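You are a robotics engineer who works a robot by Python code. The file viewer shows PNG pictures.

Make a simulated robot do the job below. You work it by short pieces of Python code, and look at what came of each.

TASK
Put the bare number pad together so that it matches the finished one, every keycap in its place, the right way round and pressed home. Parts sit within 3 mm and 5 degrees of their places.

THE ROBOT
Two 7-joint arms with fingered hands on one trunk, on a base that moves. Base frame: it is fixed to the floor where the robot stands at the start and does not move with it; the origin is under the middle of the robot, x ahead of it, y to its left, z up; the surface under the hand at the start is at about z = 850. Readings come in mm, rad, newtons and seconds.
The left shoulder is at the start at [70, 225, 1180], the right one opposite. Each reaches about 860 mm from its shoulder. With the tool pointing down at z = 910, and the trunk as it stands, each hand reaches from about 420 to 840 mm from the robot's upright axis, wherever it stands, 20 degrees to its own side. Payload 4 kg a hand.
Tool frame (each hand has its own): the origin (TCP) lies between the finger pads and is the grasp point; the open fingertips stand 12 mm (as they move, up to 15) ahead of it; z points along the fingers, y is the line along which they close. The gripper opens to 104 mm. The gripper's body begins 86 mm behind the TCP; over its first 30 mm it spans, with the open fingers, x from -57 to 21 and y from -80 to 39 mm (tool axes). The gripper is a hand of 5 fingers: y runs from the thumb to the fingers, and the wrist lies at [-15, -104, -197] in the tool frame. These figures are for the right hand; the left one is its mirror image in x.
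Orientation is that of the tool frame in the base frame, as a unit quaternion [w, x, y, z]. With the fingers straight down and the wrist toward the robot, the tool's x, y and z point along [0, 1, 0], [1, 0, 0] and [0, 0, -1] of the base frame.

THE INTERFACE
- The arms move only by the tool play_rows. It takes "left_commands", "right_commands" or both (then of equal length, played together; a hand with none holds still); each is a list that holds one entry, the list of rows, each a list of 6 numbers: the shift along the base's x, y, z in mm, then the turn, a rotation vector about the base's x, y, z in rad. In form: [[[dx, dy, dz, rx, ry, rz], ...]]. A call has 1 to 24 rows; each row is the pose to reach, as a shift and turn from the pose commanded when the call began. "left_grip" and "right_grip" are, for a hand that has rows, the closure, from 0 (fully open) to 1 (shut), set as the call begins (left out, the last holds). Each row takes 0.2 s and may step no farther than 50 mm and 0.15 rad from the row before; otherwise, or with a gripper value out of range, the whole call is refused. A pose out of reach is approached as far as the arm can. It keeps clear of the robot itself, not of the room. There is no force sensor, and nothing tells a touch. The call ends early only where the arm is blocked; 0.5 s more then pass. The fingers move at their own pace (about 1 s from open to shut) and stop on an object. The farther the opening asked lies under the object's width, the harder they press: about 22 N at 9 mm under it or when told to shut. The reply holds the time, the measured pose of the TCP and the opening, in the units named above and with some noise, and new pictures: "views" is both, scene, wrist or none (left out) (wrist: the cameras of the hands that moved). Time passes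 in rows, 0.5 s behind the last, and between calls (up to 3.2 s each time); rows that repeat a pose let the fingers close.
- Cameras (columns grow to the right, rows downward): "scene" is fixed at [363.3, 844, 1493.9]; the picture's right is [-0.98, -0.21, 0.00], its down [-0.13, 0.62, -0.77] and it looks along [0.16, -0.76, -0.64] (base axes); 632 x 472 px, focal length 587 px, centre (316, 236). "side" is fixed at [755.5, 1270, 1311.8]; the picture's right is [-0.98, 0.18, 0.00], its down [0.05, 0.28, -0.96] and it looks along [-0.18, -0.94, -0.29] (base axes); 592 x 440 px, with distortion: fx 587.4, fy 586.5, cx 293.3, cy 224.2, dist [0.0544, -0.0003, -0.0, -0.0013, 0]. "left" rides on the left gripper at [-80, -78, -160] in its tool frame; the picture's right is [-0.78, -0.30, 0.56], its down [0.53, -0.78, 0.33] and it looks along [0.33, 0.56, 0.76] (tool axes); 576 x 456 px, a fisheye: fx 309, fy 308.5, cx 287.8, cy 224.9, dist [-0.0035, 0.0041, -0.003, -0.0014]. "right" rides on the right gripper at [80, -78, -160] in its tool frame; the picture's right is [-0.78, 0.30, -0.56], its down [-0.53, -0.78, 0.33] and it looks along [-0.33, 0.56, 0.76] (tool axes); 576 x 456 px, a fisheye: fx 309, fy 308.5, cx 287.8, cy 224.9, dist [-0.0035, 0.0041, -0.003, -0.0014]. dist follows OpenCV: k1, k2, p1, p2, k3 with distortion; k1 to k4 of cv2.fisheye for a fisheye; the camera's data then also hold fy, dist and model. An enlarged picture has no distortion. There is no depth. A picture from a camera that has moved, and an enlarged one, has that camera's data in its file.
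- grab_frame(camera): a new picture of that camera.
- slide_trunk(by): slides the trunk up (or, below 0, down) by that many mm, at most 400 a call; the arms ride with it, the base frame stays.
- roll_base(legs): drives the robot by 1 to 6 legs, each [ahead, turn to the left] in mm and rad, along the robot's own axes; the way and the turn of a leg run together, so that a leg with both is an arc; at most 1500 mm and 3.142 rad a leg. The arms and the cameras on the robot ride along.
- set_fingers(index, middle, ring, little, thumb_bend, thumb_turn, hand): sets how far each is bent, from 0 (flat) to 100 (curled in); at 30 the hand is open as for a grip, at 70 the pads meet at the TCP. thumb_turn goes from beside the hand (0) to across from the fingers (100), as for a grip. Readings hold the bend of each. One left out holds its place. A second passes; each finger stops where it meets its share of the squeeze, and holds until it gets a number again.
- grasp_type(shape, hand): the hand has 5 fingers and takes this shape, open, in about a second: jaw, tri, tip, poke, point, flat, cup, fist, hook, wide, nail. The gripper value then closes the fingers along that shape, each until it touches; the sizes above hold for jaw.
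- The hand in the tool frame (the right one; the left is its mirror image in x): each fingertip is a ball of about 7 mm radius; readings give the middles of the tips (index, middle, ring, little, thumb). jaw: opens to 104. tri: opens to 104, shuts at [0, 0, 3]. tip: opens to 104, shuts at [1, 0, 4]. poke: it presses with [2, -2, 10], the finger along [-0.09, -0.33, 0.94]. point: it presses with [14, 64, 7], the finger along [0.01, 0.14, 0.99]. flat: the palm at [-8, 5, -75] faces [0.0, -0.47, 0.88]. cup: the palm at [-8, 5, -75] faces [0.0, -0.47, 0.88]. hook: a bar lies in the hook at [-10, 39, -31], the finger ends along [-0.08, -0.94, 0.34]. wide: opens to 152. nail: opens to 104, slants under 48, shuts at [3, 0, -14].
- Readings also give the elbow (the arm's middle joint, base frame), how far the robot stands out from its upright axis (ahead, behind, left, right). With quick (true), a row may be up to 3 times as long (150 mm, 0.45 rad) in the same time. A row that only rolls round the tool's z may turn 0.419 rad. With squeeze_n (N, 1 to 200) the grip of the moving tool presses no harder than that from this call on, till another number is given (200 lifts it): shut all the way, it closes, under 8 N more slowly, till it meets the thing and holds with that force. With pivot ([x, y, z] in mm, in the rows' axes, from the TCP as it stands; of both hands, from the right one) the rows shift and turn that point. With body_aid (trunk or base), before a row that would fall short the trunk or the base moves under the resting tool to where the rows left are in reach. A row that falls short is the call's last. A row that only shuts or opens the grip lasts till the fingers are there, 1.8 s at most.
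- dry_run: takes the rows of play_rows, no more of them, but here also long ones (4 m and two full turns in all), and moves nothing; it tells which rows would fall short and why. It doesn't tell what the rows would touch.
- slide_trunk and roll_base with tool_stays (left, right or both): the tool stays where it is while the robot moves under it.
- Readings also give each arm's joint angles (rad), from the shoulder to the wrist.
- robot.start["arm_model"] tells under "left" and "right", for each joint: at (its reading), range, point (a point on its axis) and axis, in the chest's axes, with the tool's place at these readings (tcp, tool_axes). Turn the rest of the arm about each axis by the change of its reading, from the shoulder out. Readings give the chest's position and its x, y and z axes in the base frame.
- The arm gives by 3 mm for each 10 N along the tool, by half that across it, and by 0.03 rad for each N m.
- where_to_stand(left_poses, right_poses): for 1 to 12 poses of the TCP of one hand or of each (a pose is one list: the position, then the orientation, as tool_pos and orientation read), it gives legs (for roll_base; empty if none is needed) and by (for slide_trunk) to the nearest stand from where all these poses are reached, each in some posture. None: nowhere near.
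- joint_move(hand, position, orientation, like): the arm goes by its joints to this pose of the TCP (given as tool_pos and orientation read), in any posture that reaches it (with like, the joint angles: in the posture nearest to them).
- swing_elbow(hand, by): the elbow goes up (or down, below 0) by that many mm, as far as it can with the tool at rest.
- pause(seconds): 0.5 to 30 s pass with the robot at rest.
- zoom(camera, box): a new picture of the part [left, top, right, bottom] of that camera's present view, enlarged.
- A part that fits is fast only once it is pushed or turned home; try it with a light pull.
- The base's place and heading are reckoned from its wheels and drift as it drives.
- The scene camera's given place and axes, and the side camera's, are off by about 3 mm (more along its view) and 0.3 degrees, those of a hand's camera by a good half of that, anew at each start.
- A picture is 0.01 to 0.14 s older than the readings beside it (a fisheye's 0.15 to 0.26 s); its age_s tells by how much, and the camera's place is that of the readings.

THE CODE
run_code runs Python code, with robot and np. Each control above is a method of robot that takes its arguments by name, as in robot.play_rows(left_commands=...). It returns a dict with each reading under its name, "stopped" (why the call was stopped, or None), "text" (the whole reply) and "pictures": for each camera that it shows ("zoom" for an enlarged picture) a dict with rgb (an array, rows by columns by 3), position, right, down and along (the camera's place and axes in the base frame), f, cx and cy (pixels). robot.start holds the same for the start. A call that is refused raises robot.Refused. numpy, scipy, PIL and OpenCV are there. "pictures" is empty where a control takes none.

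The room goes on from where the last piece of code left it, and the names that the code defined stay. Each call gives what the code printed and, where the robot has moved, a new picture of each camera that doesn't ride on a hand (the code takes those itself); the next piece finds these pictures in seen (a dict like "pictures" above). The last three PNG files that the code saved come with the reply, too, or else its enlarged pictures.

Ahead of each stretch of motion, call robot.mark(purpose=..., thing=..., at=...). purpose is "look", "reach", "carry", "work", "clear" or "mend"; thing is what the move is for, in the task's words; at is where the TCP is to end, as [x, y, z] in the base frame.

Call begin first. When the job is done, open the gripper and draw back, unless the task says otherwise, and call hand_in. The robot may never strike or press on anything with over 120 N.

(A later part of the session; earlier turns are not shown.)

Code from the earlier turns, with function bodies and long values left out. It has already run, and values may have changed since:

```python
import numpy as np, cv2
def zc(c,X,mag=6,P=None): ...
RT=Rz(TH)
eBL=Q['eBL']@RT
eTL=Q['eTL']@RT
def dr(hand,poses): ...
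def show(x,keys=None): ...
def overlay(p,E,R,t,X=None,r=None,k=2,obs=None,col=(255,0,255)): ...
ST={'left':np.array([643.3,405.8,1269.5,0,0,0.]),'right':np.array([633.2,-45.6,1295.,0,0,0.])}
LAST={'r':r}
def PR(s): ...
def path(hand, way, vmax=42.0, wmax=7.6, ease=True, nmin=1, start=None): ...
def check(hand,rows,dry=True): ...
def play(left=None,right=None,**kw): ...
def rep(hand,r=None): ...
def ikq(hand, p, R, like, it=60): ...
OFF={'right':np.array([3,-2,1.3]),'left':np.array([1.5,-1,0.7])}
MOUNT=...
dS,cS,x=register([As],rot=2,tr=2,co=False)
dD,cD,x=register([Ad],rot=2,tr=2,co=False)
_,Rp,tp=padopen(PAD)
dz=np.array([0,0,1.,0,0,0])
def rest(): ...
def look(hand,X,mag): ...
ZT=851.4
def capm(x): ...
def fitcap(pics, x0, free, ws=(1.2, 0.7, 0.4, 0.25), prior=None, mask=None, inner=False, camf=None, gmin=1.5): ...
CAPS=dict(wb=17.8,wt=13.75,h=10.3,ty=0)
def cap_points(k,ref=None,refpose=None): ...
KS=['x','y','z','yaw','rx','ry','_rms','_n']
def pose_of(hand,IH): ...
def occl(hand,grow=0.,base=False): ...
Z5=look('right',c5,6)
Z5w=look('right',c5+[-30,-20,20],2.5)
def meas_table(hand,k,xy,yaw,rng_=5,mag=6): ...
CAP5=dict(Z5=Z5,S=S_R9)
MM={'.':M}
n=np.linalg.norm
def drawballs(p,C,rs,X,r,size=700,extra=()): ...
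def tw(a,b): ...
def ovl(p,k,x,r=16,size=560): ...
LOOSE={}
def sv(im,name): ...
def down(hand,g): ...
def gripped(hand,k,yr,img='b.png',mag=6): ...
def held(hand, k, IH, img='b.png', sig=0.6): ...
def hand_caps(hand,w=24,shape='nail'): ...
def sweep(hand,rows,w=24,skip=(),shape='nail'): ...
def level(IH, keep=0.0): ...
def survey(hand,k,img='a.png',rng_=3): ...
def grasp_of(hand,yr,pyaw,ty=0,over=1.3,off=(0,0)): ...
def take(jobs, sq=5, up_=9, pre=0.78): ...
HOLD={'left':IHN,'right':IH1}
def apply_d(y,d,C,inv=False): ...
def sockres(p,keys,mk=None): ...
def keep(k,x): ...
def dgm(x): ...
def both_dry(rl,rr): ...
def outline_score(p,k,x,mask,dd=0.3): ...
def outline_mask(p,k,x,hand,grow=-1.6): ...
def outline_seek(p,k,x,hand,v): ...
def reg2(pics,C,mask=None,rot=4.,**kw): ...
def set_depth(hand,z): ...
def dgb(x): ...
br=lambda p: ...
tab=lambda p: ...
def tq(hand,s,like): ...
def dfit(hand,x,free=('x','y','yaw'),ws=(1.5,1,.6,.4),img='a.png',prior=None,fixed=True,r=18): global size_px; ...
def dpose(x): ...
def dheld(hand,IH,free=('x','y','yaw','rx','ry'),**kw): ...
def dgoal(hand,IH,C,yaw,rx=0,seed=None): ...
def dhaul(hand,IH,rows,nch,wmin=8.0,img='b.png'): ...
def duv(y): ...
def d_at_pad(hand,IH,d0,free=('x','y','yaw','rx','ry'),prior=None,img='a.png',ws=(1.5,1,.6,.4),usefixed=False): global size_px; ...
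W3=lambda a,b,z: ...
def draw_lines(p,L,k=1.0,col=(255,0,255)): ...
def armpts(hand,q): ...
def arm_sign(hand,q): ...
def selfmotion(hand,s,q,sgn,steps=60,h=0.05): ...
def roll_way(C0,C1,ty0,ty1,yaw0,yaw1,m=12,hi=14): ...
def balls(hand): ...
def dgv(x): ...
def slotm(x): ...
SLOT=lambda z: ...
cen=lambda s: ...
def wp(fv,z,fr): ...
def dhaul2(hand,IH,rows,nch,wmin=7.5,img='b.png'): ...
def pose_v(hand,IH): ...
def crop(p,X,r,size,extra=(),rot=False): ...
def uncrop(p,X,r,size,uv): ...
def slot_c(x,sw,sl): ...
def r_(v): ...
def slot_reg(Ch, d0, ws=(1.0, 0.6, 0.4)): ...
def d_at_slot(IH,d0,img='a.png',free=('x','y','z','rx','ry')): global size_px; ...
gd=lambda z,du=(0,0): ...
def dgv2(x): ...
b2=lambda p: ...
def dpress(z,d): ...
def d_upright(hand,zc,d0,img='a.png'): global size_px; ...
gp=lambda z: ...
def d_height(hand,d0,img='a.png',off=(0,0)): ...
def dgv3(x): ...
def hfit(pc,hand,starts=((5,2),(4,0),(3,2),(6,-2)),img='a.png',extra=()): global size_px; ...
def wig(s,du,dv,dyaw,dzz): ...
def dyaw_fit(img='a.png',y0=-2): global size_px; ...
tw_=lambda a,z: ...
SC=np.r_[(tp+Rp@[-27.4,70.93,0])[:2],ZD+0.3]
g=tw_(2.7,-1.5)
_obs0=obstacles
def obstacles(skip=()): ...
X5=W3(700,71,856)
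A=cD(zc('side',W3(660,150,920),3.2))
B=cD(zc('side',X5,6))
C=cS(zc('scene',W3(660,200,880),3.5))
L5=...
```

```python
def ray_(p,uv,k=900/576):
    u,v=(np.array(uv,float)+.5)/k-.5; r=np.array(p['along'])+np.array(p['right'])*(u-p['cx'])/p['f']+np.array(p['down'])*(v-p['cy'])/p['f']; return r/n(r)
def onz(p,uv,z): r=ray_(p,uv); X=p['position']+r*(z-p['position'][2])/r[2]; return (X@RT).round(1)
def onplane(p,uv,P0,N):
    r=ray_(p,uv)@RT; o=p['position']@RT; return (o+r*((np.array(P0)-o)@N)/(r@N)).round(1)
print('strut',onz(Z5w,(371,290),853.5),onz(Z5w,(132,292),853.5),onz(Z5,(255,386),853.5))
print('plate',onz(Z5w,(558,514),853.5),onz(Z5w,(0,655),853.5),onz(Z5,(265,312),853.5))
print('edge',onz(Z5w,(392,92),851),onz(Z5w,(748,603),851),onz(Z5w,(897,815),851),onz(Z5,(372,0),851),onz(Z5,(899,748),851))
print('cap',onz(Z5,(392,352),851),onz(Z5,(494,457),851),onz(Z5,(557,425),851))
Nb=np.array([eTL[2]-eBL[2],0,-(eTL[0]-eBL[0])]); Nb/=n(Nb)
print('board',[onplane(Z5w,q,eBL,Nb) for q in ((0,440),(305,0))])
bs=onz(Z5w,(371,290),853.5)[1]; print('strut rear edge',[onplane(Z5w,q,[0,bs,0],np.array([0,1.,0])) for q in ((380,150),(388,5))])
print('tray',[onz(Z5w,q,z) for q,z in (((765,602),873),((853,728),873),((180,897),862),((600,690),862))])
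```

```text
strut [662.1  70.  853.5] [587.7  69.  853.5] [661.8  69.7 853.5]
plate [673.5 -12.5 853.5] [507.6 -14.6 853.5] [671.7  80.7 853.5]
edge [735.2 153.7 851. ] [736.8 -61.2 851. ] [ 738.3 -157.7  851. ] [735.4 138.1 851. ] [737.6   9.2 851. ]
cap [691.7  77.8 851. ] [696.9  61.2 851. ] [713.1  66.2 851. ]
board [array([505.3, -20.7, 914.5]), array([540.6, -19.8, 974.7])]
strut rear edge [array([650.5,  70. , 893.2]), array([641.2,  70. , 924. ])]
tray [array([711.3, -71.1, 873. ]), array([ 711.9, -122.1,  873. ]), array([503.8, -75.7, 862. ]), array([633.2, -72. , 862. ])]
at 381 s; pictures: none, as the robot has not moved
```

```python
def sd_poly(P,V):
    # signed distance to a convex polygon (counter-clockwise)
    V=np.array(V,float); d=np.full(len(P),1e9); ins=np.ones(len(P),bool)
    for a,b in zip(V,np.roll(V,-1,0)):
        e=b-a; t=np.clip((P-a)@e/(e@e),0,1); d=np.minimum(d,n(P-a-t[:,None]*e,axis=1)); ins&=(e[0]*(P[:,1]-a[1])-e[1]*(P[:,0]-a[0]))>=0
    return np.where(ins,-d,d)
def prism(T,V,b0,b1):
    d2=sd_poly(T[:,[0,2]],V); db=np.maximum(b0-T[:,1],T[:,1]-b1); e=np.stack([d2,db],1); return n(np.maximum(e,0),axis=1)+np.minimum(e.max(1),0)
PRISM={'board':([(470,855),(479,851),(631,1111),(622,1117)],-21,405),'prop':([(480,853),(663,853),(596,1060)],69,322),'plate':([(473,840),(674,840),(674,854),(473,854)],-14,403),'tray':([(484,840),(722,840),(722,874),(484,874)],-140,-69)}
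def nook(C,r_,names=None):
    T=C@RT; out={'wall':735.5-T[:,0]-r_,'bench':T[:,2]-851-r_}
    for k,(V,b0,b1) in PRISM.items(): out[k]=prism(T,V,b0,b1)-r_
    return out
def hand5(s,w=23,shape='nail',hand='right'):
    H=hand_caps(hand,w,shape); p,R=PR(s); return H[:,:3]@R.T+p-OFF[hand],H[:,3]
def room5(s,w=23,shape='nail',skipbench=True):
    C,r_=hand5(s,w,shape); o=nook(C,r_)
    if skipbench and shape=='nail': o['bench']=o['bench'][2:]; o['bench'][[0,1,15,16]]=99
    return {k:(round(float(v.min()),1),int(v.argmin())) for k,v in o.items()}
TY_=np.degrees(np.arctan2(RT[1,0],RT[0,0])); C5=dict(zip('xy',tw(702.4,72.0)),z=850.85,yaw=TY_+17.2,rx=0,ry=0); print(TY_,C5)
H=hand_caps('right',23,'nail'); print(len(H))
for ty in (-15,-20,-25,-30,-35,-40):
    for dy in (0,-8):
        g=grasp_of('right',C5,C5['yaw']+90+dy,ty=ty); print(ty,dy,room5(g))
```

```text
-21.3 {'x': np.float64(680.574006850144), 'y': np.float64(-188.06589589806046), 'z': 850.85, 'yaw': np.float64(-4.100000000000001), 'rx': 0, 'ry': 0}
68
-15 0 {'wall': (-16.7, 65), 'bench': (3.2, 2), 'board': (32.6, 66), 'prop': (16.4, 16), 'plate': (12.2, 6), 'tray': (87.3, 66)}
-15 -8 {'wall': (-11.8, 52), 'bench': (3.2, 2), 'board': (18.8, 66), 'prop': (19.6, 16), 'plate': (16.5, 6), 'tray': (88.2, 24)}
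-20 0 {'wall': (-4.5, 52), 'bench': (3.3, 2), 'board': (30.4, 66), 'prop': (10.3, 16), 'plate': (11.8, 6), 'tray': (76.8, 66)}
-20 -8 {'wall': (-7.8, 52), 'bench': (3.3, 2), 'board': (15.3, 66), 'prop': (13.3, 16), 'plate': (16.1, 6), 'tray': (82.0, 66)}
-25 0 {'wall': (-0.4, 52), 'bench': (3.4, 2), 'board': (29.4, 66), 'prop': (4.2, 16), 'plate': (11.5, 6), 'tray': (65.5, 66)}
-25 -8 {'wall': (-3.5, 52), 'bench': (3.4, 2), 'board': (13.2, 66), 'prop': (7.0, 16), 'plate': (15.7, 6), 'tray': (71.5, 66)}
-30 0 {'wall': (4.0, 52), 'bench': (3.3, 2), 'board': (25.5, 65), 'prop': (-1.8, 16), 'plate': (11.0, 6), 'tray': (53.5, 66)}
-30 -8 {'wall': (1.0, 52), 'bench': (3.3, 2), 'board': (9.8, 65), 'prop': (0.9, 16), 'plate': (15.1, 8), 'tray': (60.4, 66)}
-35 0 {'wall': (6.5, 21), 'bench': (3.2, 2), 'board': (20.0, 65), 'prop': (-7.7, 16), 'plate': (10.5, 8), 'tray': (40.9, 66)}
-35 -8 {'wall': (5.7, 52), 'bench': (3.2, 2), 'board': (3.0, 65), 'prop': (-6.1, 62), 'plate': (14.1, 8), 'tray': (49.2, 66)}
-40 0 {'wall': (7.3, 21), 'bench': (2.9, 2), 'board': (16.3, 65), 'prop': (-13.4, 16), 'plate': (9.5, 8), 'tray': (28.1, 66)}
-40 -8 {'wall': (10.6, 52), 'bench': (2.9, 2), 'board': (-2.2, 65), 'prop': (-12.8, 62), 'plate': (13.0, 8), 'tray': (38.1, 66)}
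at 381 s; pictures: none, as the robot has not moved
```

```python
s=ST['right']; C,r_=hand5(s,29.3); C=C+LAST['d'][:3]; X=PR(s)[0]+PR(s)[1]@[-15,10,-60]; Dz=cD(zc('side',X,4.5)); Hc=look('right',PR(s)[0]+PR(s)[1]@[8,20,-60],2.0)
Hc=dict(Hc,position=Hc['position']+LAST['d'][:3]); idx=[2,7,11,16,22,27,32,37,42,47,52,56,61,62,65]
print({i:hand_caps('right',29.3)[i].round().tolist() for i in idx}); print(np.round(LAST['r']['right_fingertips'],1).tolist())
sv(np.hstack([drawballs(br(Dz),C[idx],r_[idx],X,65,size=950),drawballs(br(Hc),C[idx[:6]],r_[idx[:6]],PR(s)[0]+PR(s)[1]@[8,20,-60],70,size=950)]),'a.png')
```

```text
{2: [2.0, 22.0, -14.0, 7.0], 7: [2.0, 38.0, -20.0, 8.0], 11: [1.0, 54.0, -44.0, 10.0], 16: [10.0, 30.0, -88.0, 12.0], 22: [-6.0, -47.0, -19.0, 10.0], 27: [-4.0, -47.0, -58.0, 13.0], 32: [-14.0, 36.0, -33.0, 10.0], 37: [-14.0, 36.0, -33.0, 10.0], 42: [-30.0, 26.0, -37.0, 10.0], 47: [-30.0, 26.0, -37.0, 10.0], 52: [-46.0, 15.0, -48.0, 10.0], 56: [-40.0, -6.0, -51.0, 8.0], 61: [-46.0, 18.0, -86.0, 12.0], 62: [-15.0, -10.0, -105.0, 40.0], 65: [-15.0, -104.0, -197.0, 48.0]}
[[1.6, 22.9, -13.1], [-9.3, -4.1, -48.0], [-24.6, -6.5, -54.8], [-37.1, -8.9, -61.8], [1.9, -23.3, -15.0]]
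at 381 s; pictures: a.png
```

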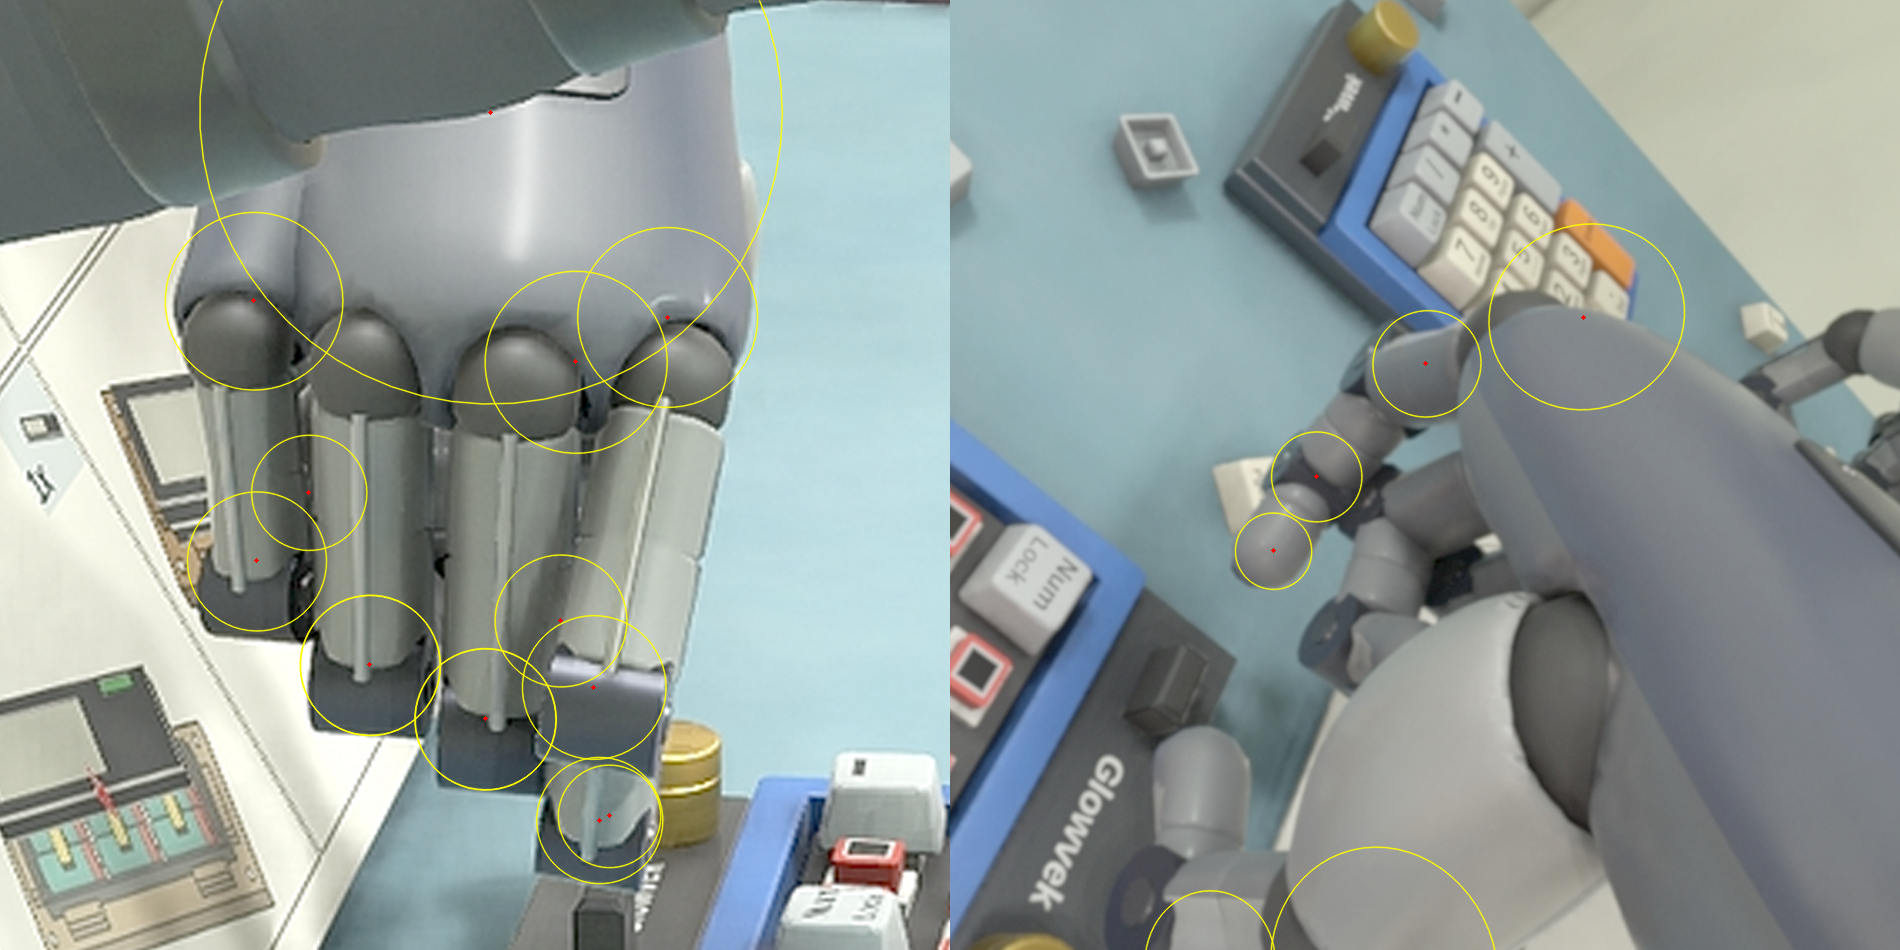

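```python
yr6=survey('left','6')
def HC5(w=23):
    H=hand_caps('right',w,'nail').copy(); H[12:17]=np.linspace(np.r_[H[12,:3],9.5],[11,21,-88,10.5],5); return H
def room5(s,w=23,shape='nail',names=None):
    H=HC5(w); p,R=PR(s); C=H[:,:3]@R.T+p-OFF['right']; o=nook(C,H[:,3]); o['bench'][[0,1,2,17,18]]=99
    return {k:(round(float(v.min()),1),int(v.argmin())) for k,v in o.items()}
def sweep5(rows,w=23,start=None,q=None,arm=True):
    rows=np.vstack([ST['right'] if start is None else start,rows]); best={}; q=np.array(LAST['r']['right_joint angles']) if q is None else q; Q=[]
    for i in range(len(rows)-1):
        for f in (.34,.67,1):
            s=rows[i]*(1-f)+rows[i+1]*f
            for k,v in room5(s,w).items():
                if v[0]<best.get(k,(1e9,))[0]: best[k]=(v[0],i,v[1])
            if arm: q,e=ikq('right',*PR(s),q,it=8)
        if arm:
            P=armpts('right',q); o=nook(np.linspace(P[3],P[5],10),np.linspace(55,42,10)); Q.append(q)
            for k in ('board','wall'):
                if o[k].min()<best.get('arm '+k,(1e9,))[0]: best['arm '+k]=(round(o[k].min()),i)
    return best,np.array(Q)
TY5=-27.5; g5=grasp_of('right',C5,C5['yaw']+90,ty=TY5); print(g5.round(1),room5(g5))
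def T5(a,b,z,yaw,ty): return np.r_[tw(a,b),z,yaw,ty,0]
a5,b5=tab(g5); hv5=g5+np.r_[tw(-1,-32),15,0,-1.5,0]
way5=[T5(418,280,890,75,-3),T5(405,60,896,74,-18),T5(440,-85,898,74,-25),T5(575,-100,896,78,-28),T5(680,-45,884,83,-30),hv5]
rr=path('right',way5,vmax=42); b_,Q=sweep5(rr,27); print(len(rr),b_); print(Q[::3].round(2)); print(check('right',rr),sweep('right',rr,w=27))
```

```text
6 {'x': 764.79, 'y': 271.98, 'yaw': -41.82, '_rms': 0.06, '_n': [67]} free z 848.66 0.044
fixed cameras {'x': 763.7, 'y': 269.05, 'z': 850.22, 'yaw': -41.8} -> hand {'x': 765.83, 'y': 271.93, 'z': 849.89, 'yaw': -41.68} legend points 297
[ 691.8 -191.5  846.1   85.9  -27.5    0. ] {'wall': (1.8, 52), 'bench': (2.5, 3), 'board': (28.9, 65), 'prop': (4.3, 16), 'plate': (11.3, 6), 'tray': (59.5, 66)}
20 {'wall': (4.4, 19, 52), 'bench': (17.2, 19, 3), 'board': (19.3, 13, 11), 'prop': (10.3, 19, 14), 'plate': (20.8, 19, 6), 'tray': (15.5, 16, 1), 'arm board': (41, 0), 'arm wall': (28, 19)}
[[ 0.89  0.23 -1.81  1.7   0.52 -0.74  0.5 ]
 [ 0.74  0.53 -1.86  2.08  0.06 -0.93  0.61]
 [ 0.61  0.91 -1.95  2.27 -0.37 -0.86  0.66]
 [ 0.49  1.31 -1.94  2.26 -0.87 -0.59  0.93]
 [ 0.6   1.43 -1.79  2.06 -1.12 -0.24  1.26]
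 [ 0.73  1.24 -1.63  1.78 -1.08  0.05  1.27]
 [ 0.91  0.94 -1.74  1.52 -1.12  0.13  1.4 ]]
rows 20 sign 24 wall -0 wrist 302..497 | every row is in reach [(np.float64(-3.1), 'wall', 19), (np.float64(12.2), 'sign', 19), (14.7, 'pad knob', 0), (15.5, 'pad dongle', 0)]
at 381 s; pictures: scene, side, a.png
```

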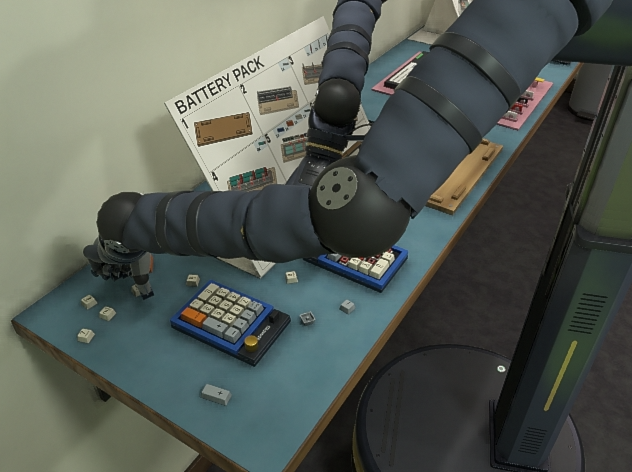

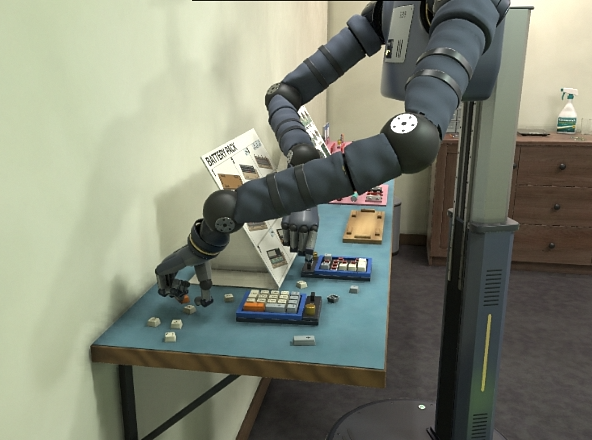

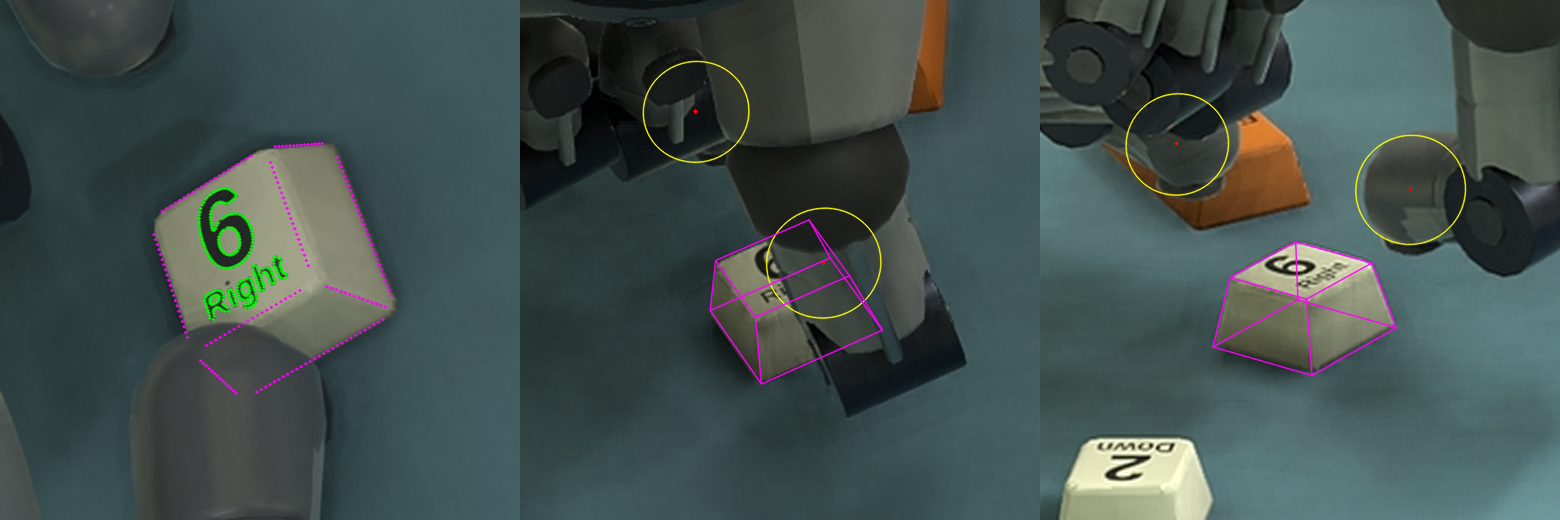

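```python
_take0=take
def take(jobs,sq=5,up_=9,pre=0.78,go=True):
    robot.mark(purpose='reach',thing=' and '.join('keycap '+j[0] for j in jobs.values()),at=[float(v) for v in list(jobs.values())[0][2][:3]])
    if go: play(**{h_:down(h_,j[2]) for h_,j in jobs.items()},**({h_+'_grip':pre for h_ in jobs} if pre else {}))
    play(**{h_:[j[2]] for h_,j in jobs.items()},**{h_+'_grip':1.0 for h_ in jobs},squeeze_n=sq); out={}; ims=[]
    for h_,(k,yr,g) in jobs.items(): rep(h_); out[h_]=gripped(h_,k,dict(yr,z=yr['z']-0.9),img=None)[1]
    robot.mark(purpose='carry',thing=' and '.join('keycap '+j[0] for j in jobs.values()),at=[float(v) for v in (list(jobs.values())[0][2]+up_*dz)[:3]])
    play(**{h_:[j[2]+0.4*up_*dz,j[2]+up_*dz] for h_,j in jobs.items()})
    for h_,(k,yr,g) in jobs.items():
        sc,J=held(h_,k,out[h_],img=None); y_=pose_of(h_,J); ims.append(ovl(look(h_,[y_['x'],y_['y'],y_['z']+6],6),k,y_,24)); v=J[1]-MOUNT[h_][0]; v/=v[2]
        out[h_]=(J[0],J[1]-0.6*(J[1][2]-out[h_][1][2])*v); print(h_,'in hand',out[h_][1].round(2))
    sv(np.hstack(ims),'a.png'); return out
hv5=g5+np.r_[tw(-8,-50),19,0,-3.5,0]
way5=[T5(418,280,890,75,-3),T5(405,60,896,74,-18),T5(440,-88,898,74,-25),T5(575,-104,896,78,-28),T5(668,-52,887,83,-31),hv5]
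rr=path('right',way5,vmax=40); b_,Q=sweep5(rr,27); print(len(rr),b_)
g6=grasp_of('left',yr6,yr6['yaw']); rl=np.vstack([[ST['left']]]*(len(rr)-3)+[down('left',g6)]); print(both_dry(rl,rr))
robot.mark(purpose='reach',thing='keycap 5',at=[float(v) for v in hv5[:3]])
play(left=rl,right=rr,left_grip=0.78,right_grip=0.75,squeeze_n=200); rep('right')
IHs=take({'left':('6',yr6,g6)},go=False); HOLD['left']=level(IHs['left'])
```

```text
21 {'wall': (13.5, 20, 52), 'bench': (20.9, 20, 3), 'board': (24.0, 14, 11), 'prop': (7.9, 20, 11), 'plate': (20.6, 20, 3), 'tray': (16.5, 17, 1), 'arm board': (40, 0), 'arm wall': (41, 20)}
every row is in reach
t 385.7 right cmd [ 666.2 -235.2  865.1   85.9  -31.     0. ] err [ 1.4 -0.9 -0.4] rot [0.16 0.   0.1 ] w 26.9 tips [1.9, 20.0, -14.0] [2.7, -21.1, -14.6] chest z 1383.2 q [0.761, 0.965, -1.559, 1.539, -1.314, 0.161, 1.491]
t 387.0 left cmd [767.3 270.9 841.1 -41.7   0.    0. ] err [ 0.4 -1.   2.2] rot [0.   0.   0.24] w 13.8 tips [-3.4, 14.4, -14.4] [-2.8, -15.2, -14.4] chest z 1382.8 q [0.637, 0.592, -0.883, 0.951, 1.412, -0.679, -0.813]
gripped 40 {'x': 766.21, 'y': 272.2, 'z': 848.99, 'yaw': -40.18, 'rx': -0.33, 'ry': 0.06, '_rms': 0.01, '_n': [374]} [-2.44 -0.69 -5.9 ]
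held 40 {'x': 764.81, 'y': 272.51, 'z': 858.86, 'yaw': -40.3, 'rx': -1.31, 'ry': -1.09, '_rms': 0.03, '_n': [360]} [-3.14 -1.94 -6.77] w 13.5
left in hand [-2.87 -1.68 -6.25]
at 388 s; pictures: scene, side, a.png
```

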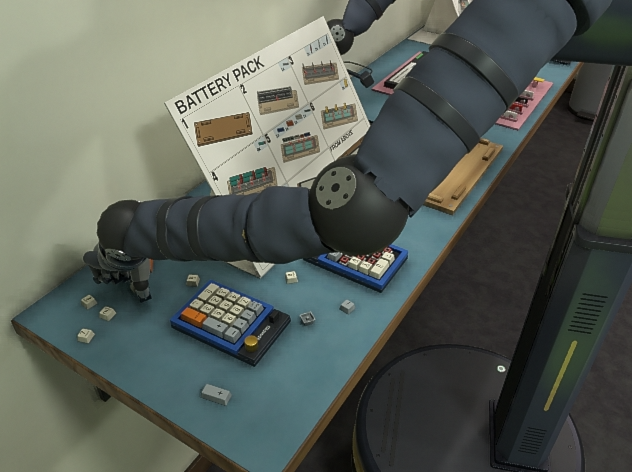

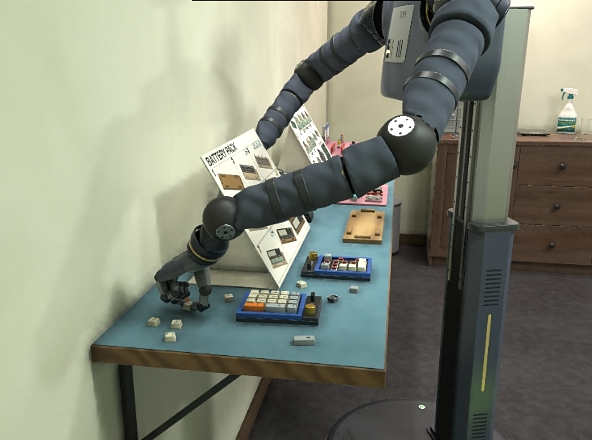

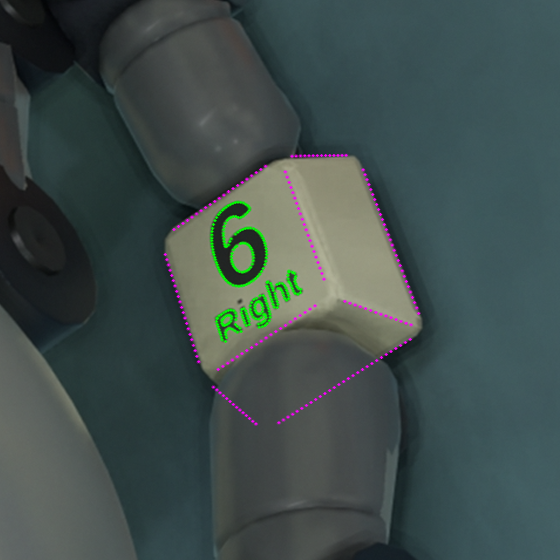

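```python
X5=W3(702.4,72,856); A=look('right',W3(690,55,885),1.8); B=look('right',X5,6)
L5=[(W3(736,-100,851),W3(736,300,851)),(W3(673,-13,853.5),W3(673,300,853.5)),(W3(662,70,853.5),W3(620,70,993)),(W3(662,70,853.5),W3(560,70,853.5))]
print(tab(A['position']),A['position'][2])
sv(np.hstack([draw_lines(br(A),L5,900/576),drawballs(br(B),[],[],X5,28,size=900,extra=[capm(dict(C5,**CAPS))])]),'a.png')
```

```text
[581.6 -89.5] 959.4782417451612
at 388 s; pictures: a.png
```

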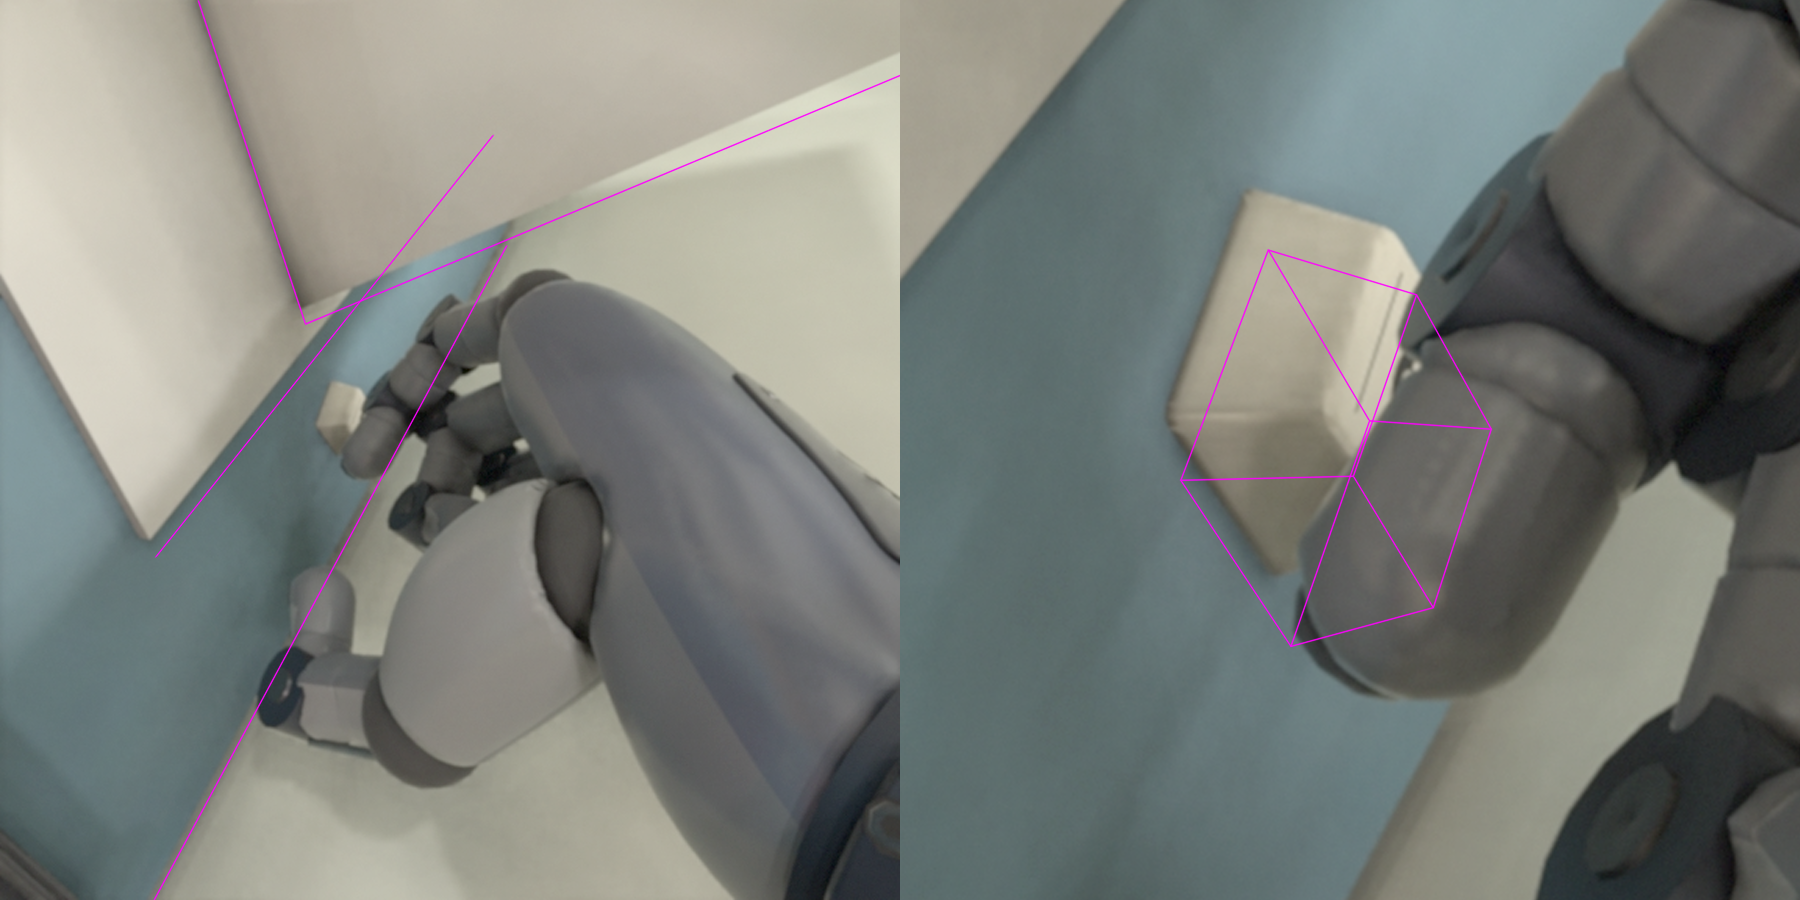

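```python
print('prop',onz(A,(301,308),853.5),onz(A,(200,0),853.5)); bs=onz(A,(301,308),853.5)[1]
print('rear edge',[onplane(A,q,[0,bs,0],np.array([0,1.,0])) for q in ((400,266),(570,190),(895,55))])
print('plate',onz(A,(148,540),853.5),onz(A,(348,290),853.5))
y,y2,Cz=meas_table('right','5',tw(698,73),C5['yaw'],rng_=4); print(tab([y['x'],y['y']]),y['yaw']-TY_)
Wz=look('right',W3(735,40,851),5); Wz2=look('right',W3(735,-25,851),5)
Ls=[(W3(a,-100,851),W3(a,200,851)) for a in (725,730,735,740,745)]
sv(np.hstack([overlay(br(Cz),*capm(y),X=X5,r=24),cv2.resize(draw_lines(br(Wz),Ls,2),(440,440),interpolation=cv2.INTER_AREA),cv2.resize(draw_lines(br(Wz2),Ls,2),(440,440),interpolation=cv2.INTER_AREA),cv2.resize(br(Wz2)['rgb'],(440,440))]),'a.png')
```

```text
prop [657.2  70.6 853.5] [576.4  70.9 853.5]
rear edge [array([647.5,  70.6, 886.8]), array([633.9,  70.6, 930.7]), array([618.5,  70.6, 986.1])]
plate [668.5 -12.6 853.5] [666.1 100.2 853.5]
5 {'x': 676.25, 'y': -185.83, 'yaw': -2.32, '_rms': 0.01, '_n': [49]} free z 853.4 0.013
[697.6  72.5] 18.979856877902478
at 388 s; pictures: a.png
```

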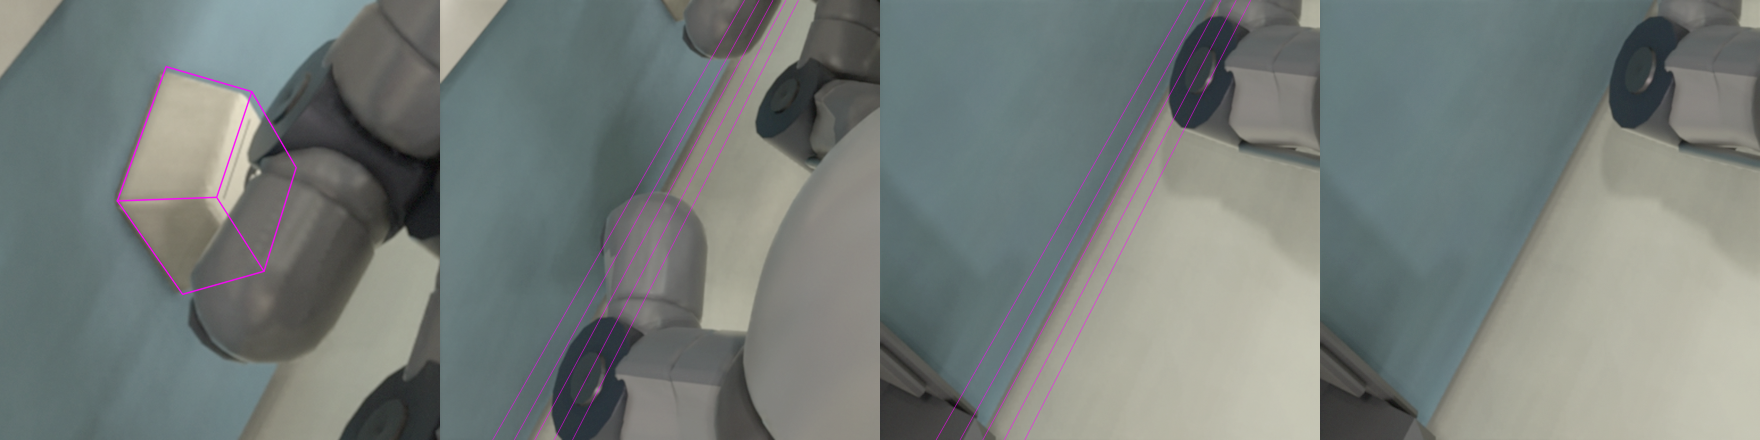

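```python
PRISM['prop']=([(476,853),(658,853),(597,1060)],69.5,322); PRISM['plate']=([(470,840),(669,840),(669,854),(470,854)],-14,403)
def nook(C,r_,names=None):
    T=C@RT; out={'wall':732.5-T[:,0]-r_,'bench':T[:,2]-851-r_}
    for k,(V,b0,b1) in PRISM.items(): out[k]=prism(T,V,b0,b1)-r_
    return out
C5=dict(y,z=850.85); C5.pop('_obs',None); LOOSE['5']=C5
for ty in (-24,-25.5,-27): print(ty,room5(grasp_of('right',C5,C5['yaw']+90,ty=ty)))
TY5=-26; g5=grasp_of('right',C5,C5['yaw']+90,ty=TY5); h5=g5+np.r_[tw(-0.5,0),15,0,-1,0]
rr=path('right',[h5+np.r_[tw(-1,-22),2,0,-1,0],h5],vmax=12,wmax=2); b_,Q=sweep5(rr,27); print(len(rr),b_,Q[-1].round(2),dr('right',[PR(s) for s in rr])[0])
```

```text
-24 {'wall': (1.4, 52), 'bench': (2.5, 3), 'board': (29.4, 66), 'prop': (6.6, 16), 'plate': (10.8, 6), 'tray': (67.0, 66)}
-25.5 {'wall': (2.7, 52), 'bench': (2.5, 3), 'board': (29.4, 66), 'prop': (4.8, 16), 'plate': (10.7, 6), 'tray': (63.5, 66)}
-27 {'wall': (3.9, 52), 'bench': (2.5, 3), 'board': (28.9, 65), 'prop': (3.0, 16), 'plate': (10.6, 6), 'tray': (59.9, 66)}
6 {'wall': (4.6, 5, 52), 'bench': (17.3, 5, 3), 'board': (21.4, 5, 65), 'prop': (5.8, 3, 16), 'plate': (20.8, 5, 6), 'tray': (43.0, 0, 21), 'arm board': (28, 5), 'arm wall': (20, 5)} [ 0.9   0.83 -1.68  1.47 -1.41  0.22  1.7 ] every row is in reach
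at 388 s; pictures: scene, side
```

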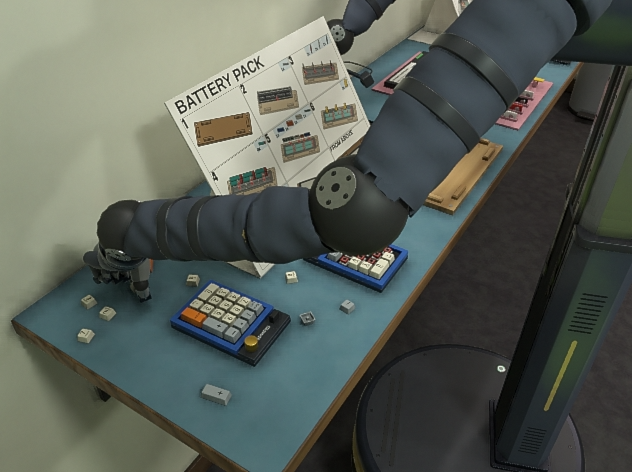

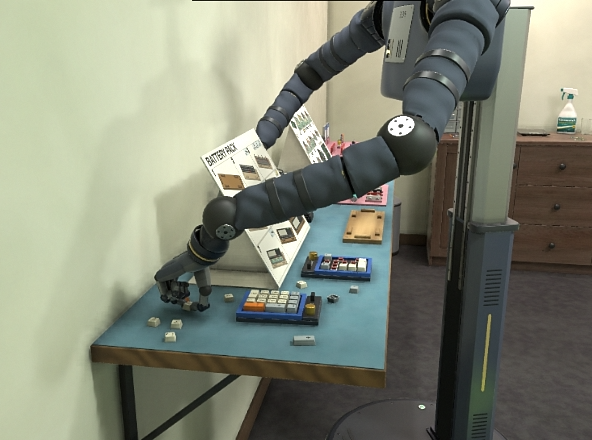

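```python
Cz_a=Cz; h5=g5+np.r_[tw(-0.5,0),17,0,-1,0]
rr=path('right',[h5+np.r_[tw(-1,-22),2,0,-1,0],h5],vmax=12,wmax=2)
robot.mark(purpose='reach',thing='keycap 5',at=[float(v) for v in g5[:3]])
play(right=rr,squeeze_n=200); rest(); rep('right')
y,y2,Cz=meas_table('right','5',[C5['x'],C5['y']],C5['yaw'],rng_=4); print(tab([y['x'],y['y']]),y['yaw']-TY_,'ZT',ZT)
A=look('right',W3(690,70,885),1.8)
L5=[(W3(733.5,-100,851),W3(733.5,300,851)),(W3(668.5,-13,853.5),W3(668.5,300,853.5)),(W3(657.2,70.6,853.5),W3(618.5,70.6,986)),(W3(657.2,70.6,853.5),W3(560,70.6,853.5))]
size_px=800; sv(np.hstack([draw_lines(br(A),L5,800/576),overlay(br(Cz),*capm(y),X=X5,r=26)]),'a.png'); size_px=440
```

```text
t 389.9 right cmd [ 686.7 -188.8  862.9   87.7  -27.     0. ] err [ 2.2  0.5 -0.6] rot [ 0.06 -0.18  0.1 ] w 26.9 tips [1.9, 20.0, -14.0] [2.7, -21.1, -14.6] chest z 1382.8 q [0.895, 0.831, -1.674, 1.463, -1.401, 0.218, 1.689]
5 {'x': 675.61, 'y': -185.63, 'yaw': 1.51, '_rms': 0.08, '_n': [87]} free z 848.05 0.05
[696.9  72.5] 22.80507435007336 ZT 851.4
at 390 s; pictures: scene, side, a.png
```

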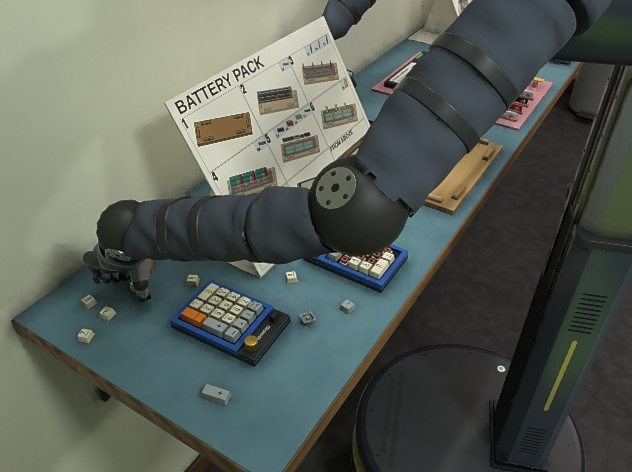

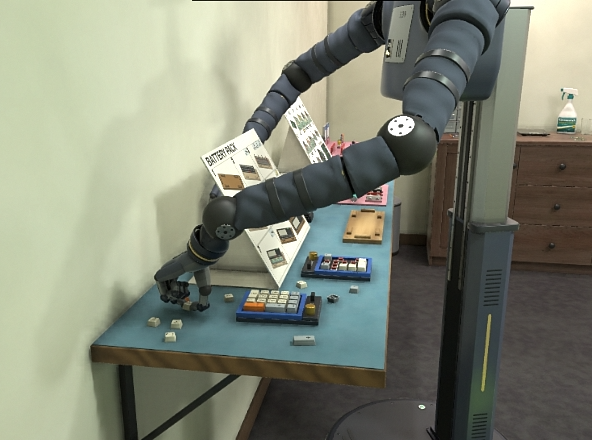

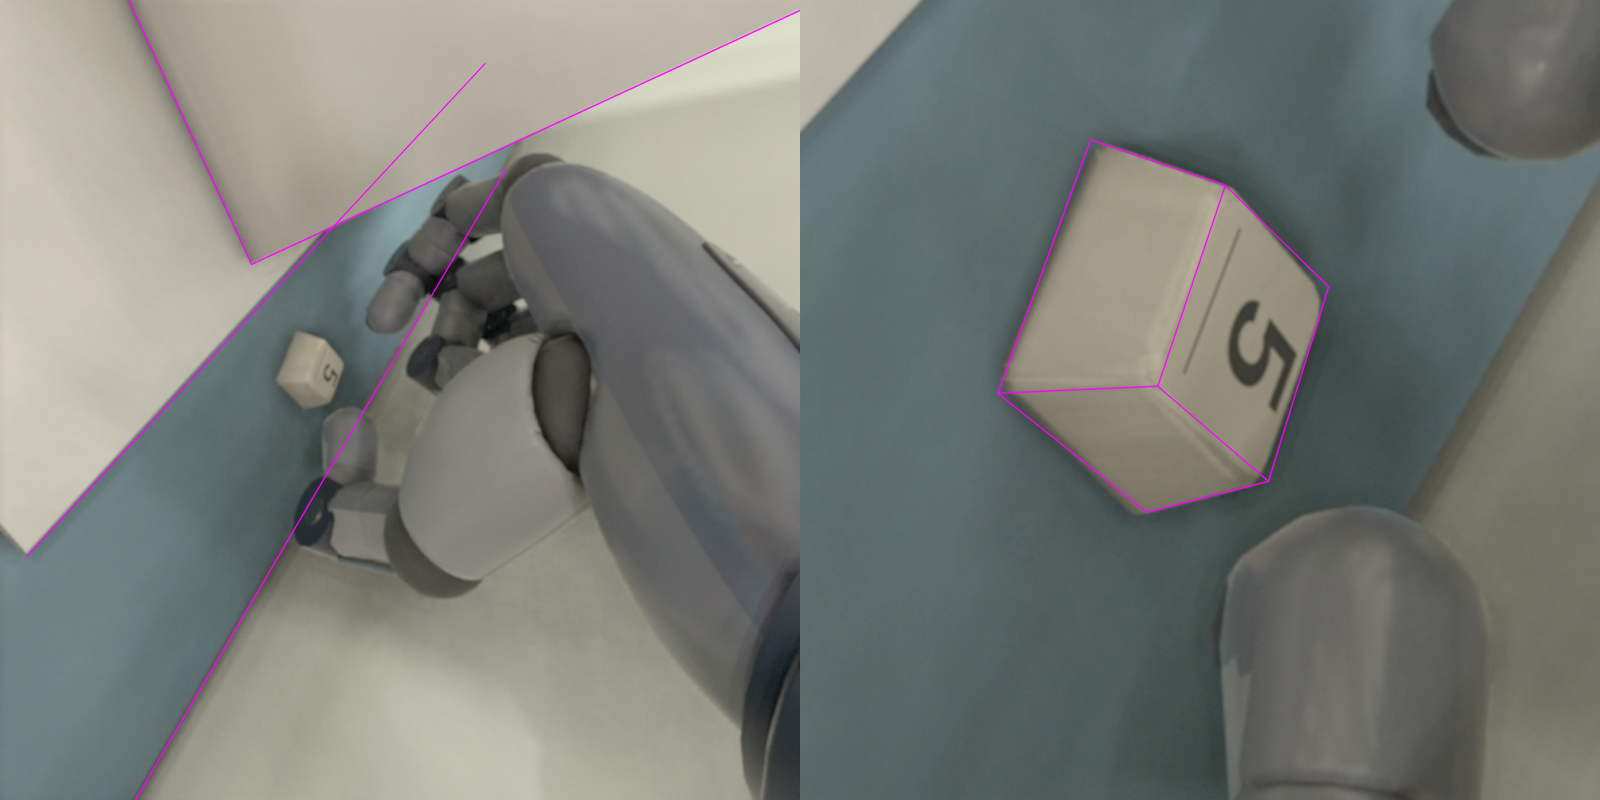

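```python
def chroma(p):
    im=p['rgb'].astype(float); c=np.clip(128+1.6*(im[...,0]-im[...,2])+0.3*(im[...,0]-100),0,255); q={k:v for k,v in p.items() if not k.startswith('_') and k not in ('imgf','f32')}; q['rgb']=np.repeat(c[...,None],3,2).astype(np.uint8); return q
mk=occl('right'); Cc=chroma(Cz)
for z in (849.5,850.85,852):
    for nm,p in (('chroma',Cc),('plain',Cz)):
        yy=fitcap([p],dict(y,z=z,yaw=-2.3,**dict(zip('xy',np.array([y['x'],y['y']])+(z-851.4)*(np.array([y['x'],y['y']])-Cz['position'][:2])/(857-Cz['position'][2])))),['x','y','yaw'],mask=mk,ws=(.6,.4,.25),gmin=4); print(z,nm,show(yy,['x','y','yaw','_rms','_n']))
yy=fitcap([Cc],dict(y,yaw=-2.3),['x','y','z','yaw'],mask=mk,ws=(.6,.4,.25),gmin=4); print(show(yy,['x','y','z','yaw','_rms','_n']))
size_px=800; sv(np.hstack([overlay(Cc,*capm(yy),X=X5,r=20,obs=yy['_obs'][0]),overlay(br(Cz),*capm(yy),X=X5,r=20)]),'a.png'); size_px=440
```

```text
849.5 chroma {'x': 677.83, 'y': -184.68, 'yaw': -2.82, '_rms': 0.05, '_n': [106]}
849.5 plain {'x': 678.37, 'y': -184.4, 'yaw': -2.14, '_rms': 0.1, '_n': [92]}
850.85 chroma {'x': 676.29, 'y': -185.49, 'yaw': -2.59, '_rms': 0.09, '_n': [106]}
850.85 plain {'x': 676.54, 'y': -185.21, 'yaw': 0.74, '_rms': 0.07, '_n': [68]}
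852 chroma {'x': 675.11, 'y': -186.22, 'yaw': -2.09, '_rms': 0.07, '_n': [73]}
852 plain {'x': 674.62, 'y': -186.11, 'yaw': 1.53, '_rms': 0.05, '_n': [63]}
{'x': 677.59, 'y': -184.79, 'z': 849.7, 'yaw': -2.75, '_rms': 0.06, '_n': [106]}
at 390 s; pictures: a.png
```

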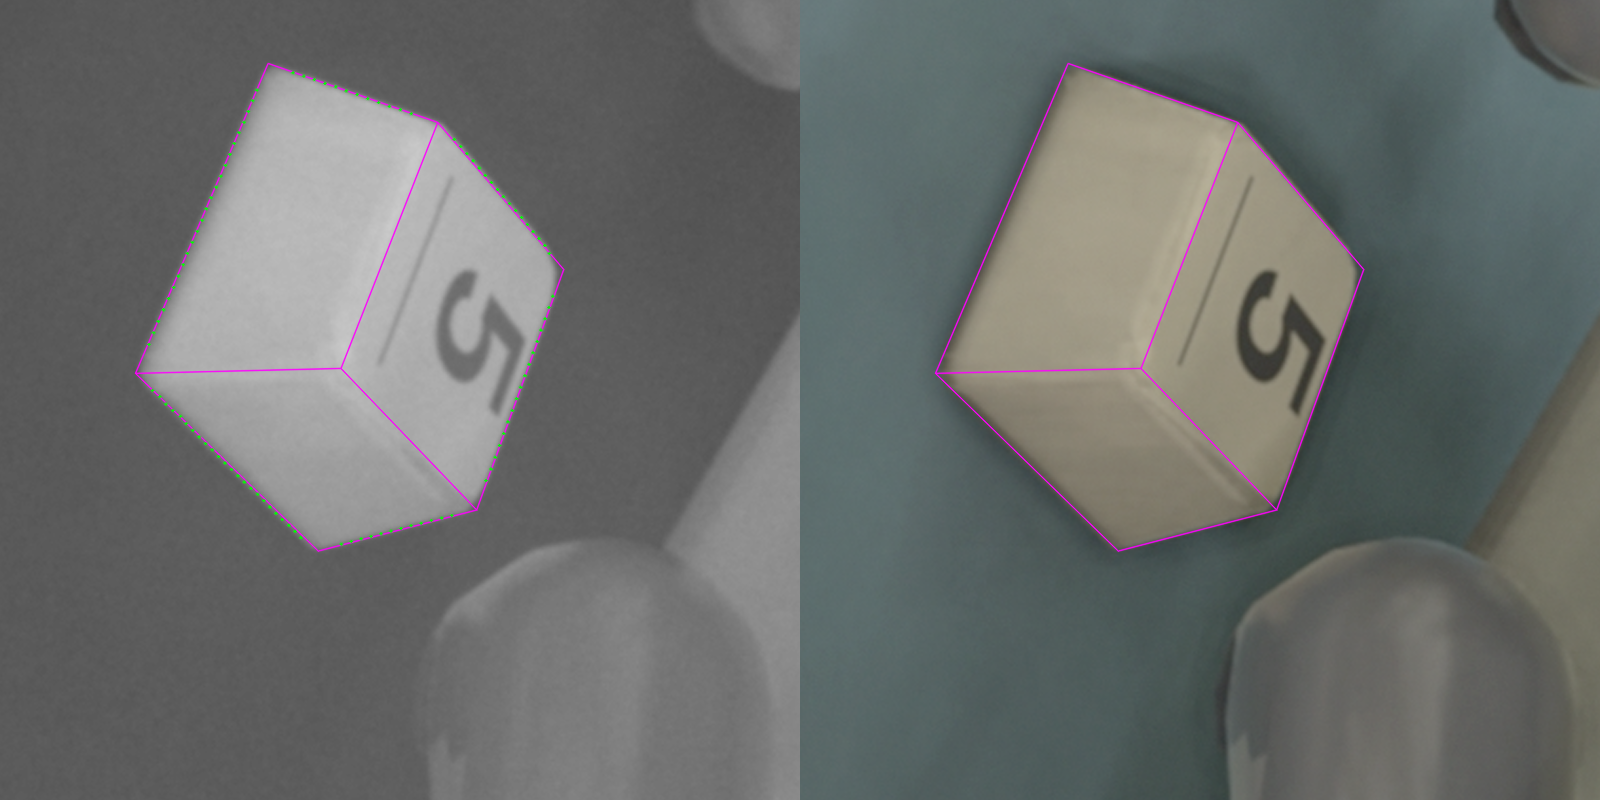

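```python
zr=850.75; yr5=fitcap([Cc],dict(yy,z=zr,x=676.4,y=-185.45),['x','y','yaw'],mask=mk,ws=(.6,.4,.25),gmin=4); yr5.pop('_obs'); MM['5']=cap_points('5',Cz,yr5); print(show(yr5,KS[:4]),int((MM['5']['K']=='l').sum()))
g5=grasp_of('right',yr5,yr5['yaw']+90,ty=-26,over=1.6); print((g5-ST['right']).round(1),room5(g5),room5(g5+9*dz,14))
IHs=take({'right':('5',yr5,g5)}); rep('right')
```

```text
{'x': 676.4, 'y': -185.43, 'z': 850.75, 'yaw': -2.62} 134
[  0.6   0.2 -17.4  -0.3   1.    0. ] {'wall': (3.0, 52), 'bench': (2.1, 3), 'board': (28.7, 66), 'prop': (4.1, 16), 'plate': (10.6, 6), 'tray': (62.2, 66)} {'wall': (3.0, 52), 'bench': (11.1, 3), 'board': (24.6, 66), 'prop': (6.6, 16), 'plate': (17.5, 6), 'tray': (70.8, 66)}
t 391.7 right cmd [ 687.3 -188.6  845.5   87.4  -26.     0. ] err [0.2 2.  2.4] rot [ 0.34 -0.02  0.11] w 13.5 tips [2.9, 12.8, -13.1] [1.6, -15.2, -14.3] chest z 1382.8 q [0.836, 0.801, -1.616, 1.403, -1.326, 0.243, 1.593]
gripped 30 {'x': 677.4, 'y': -184.63, 'z': 849.85, 'yaw': -8.37, 'rx': -4.99, 'ry': -4.04, '_rms': 0.03, '_n': [64]} [ 5.96  0.04 -5.62]
held 13 {'x': 678.1, 'y': -184.22, 'z': 857.54, 'yaw': -2.92, 'rx': -0.81, 'ry': -1.3, '_rms': 0.03, '_n': [89]} [ 5.92  0.48 -4.14] w 12.8
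right in hand [ 6.36  0.05 -5.03]
t 392.5 right cmd [ 687.3 -188.6  854.5   87.4  -26.     0. ] err [ 0.8 -1.5 -0.8] rot [ 0.26  0.09 -0.02] w 12.8 tips [3.5, 12.8, -13.9] [3.1, -15.4, -14.2] chest z 1382.8 q [0.866, 0.817, -1.642, 1.428, -1.353, 0.239, 1.637]
at 393 s; pictures: scene, side, a.png
```

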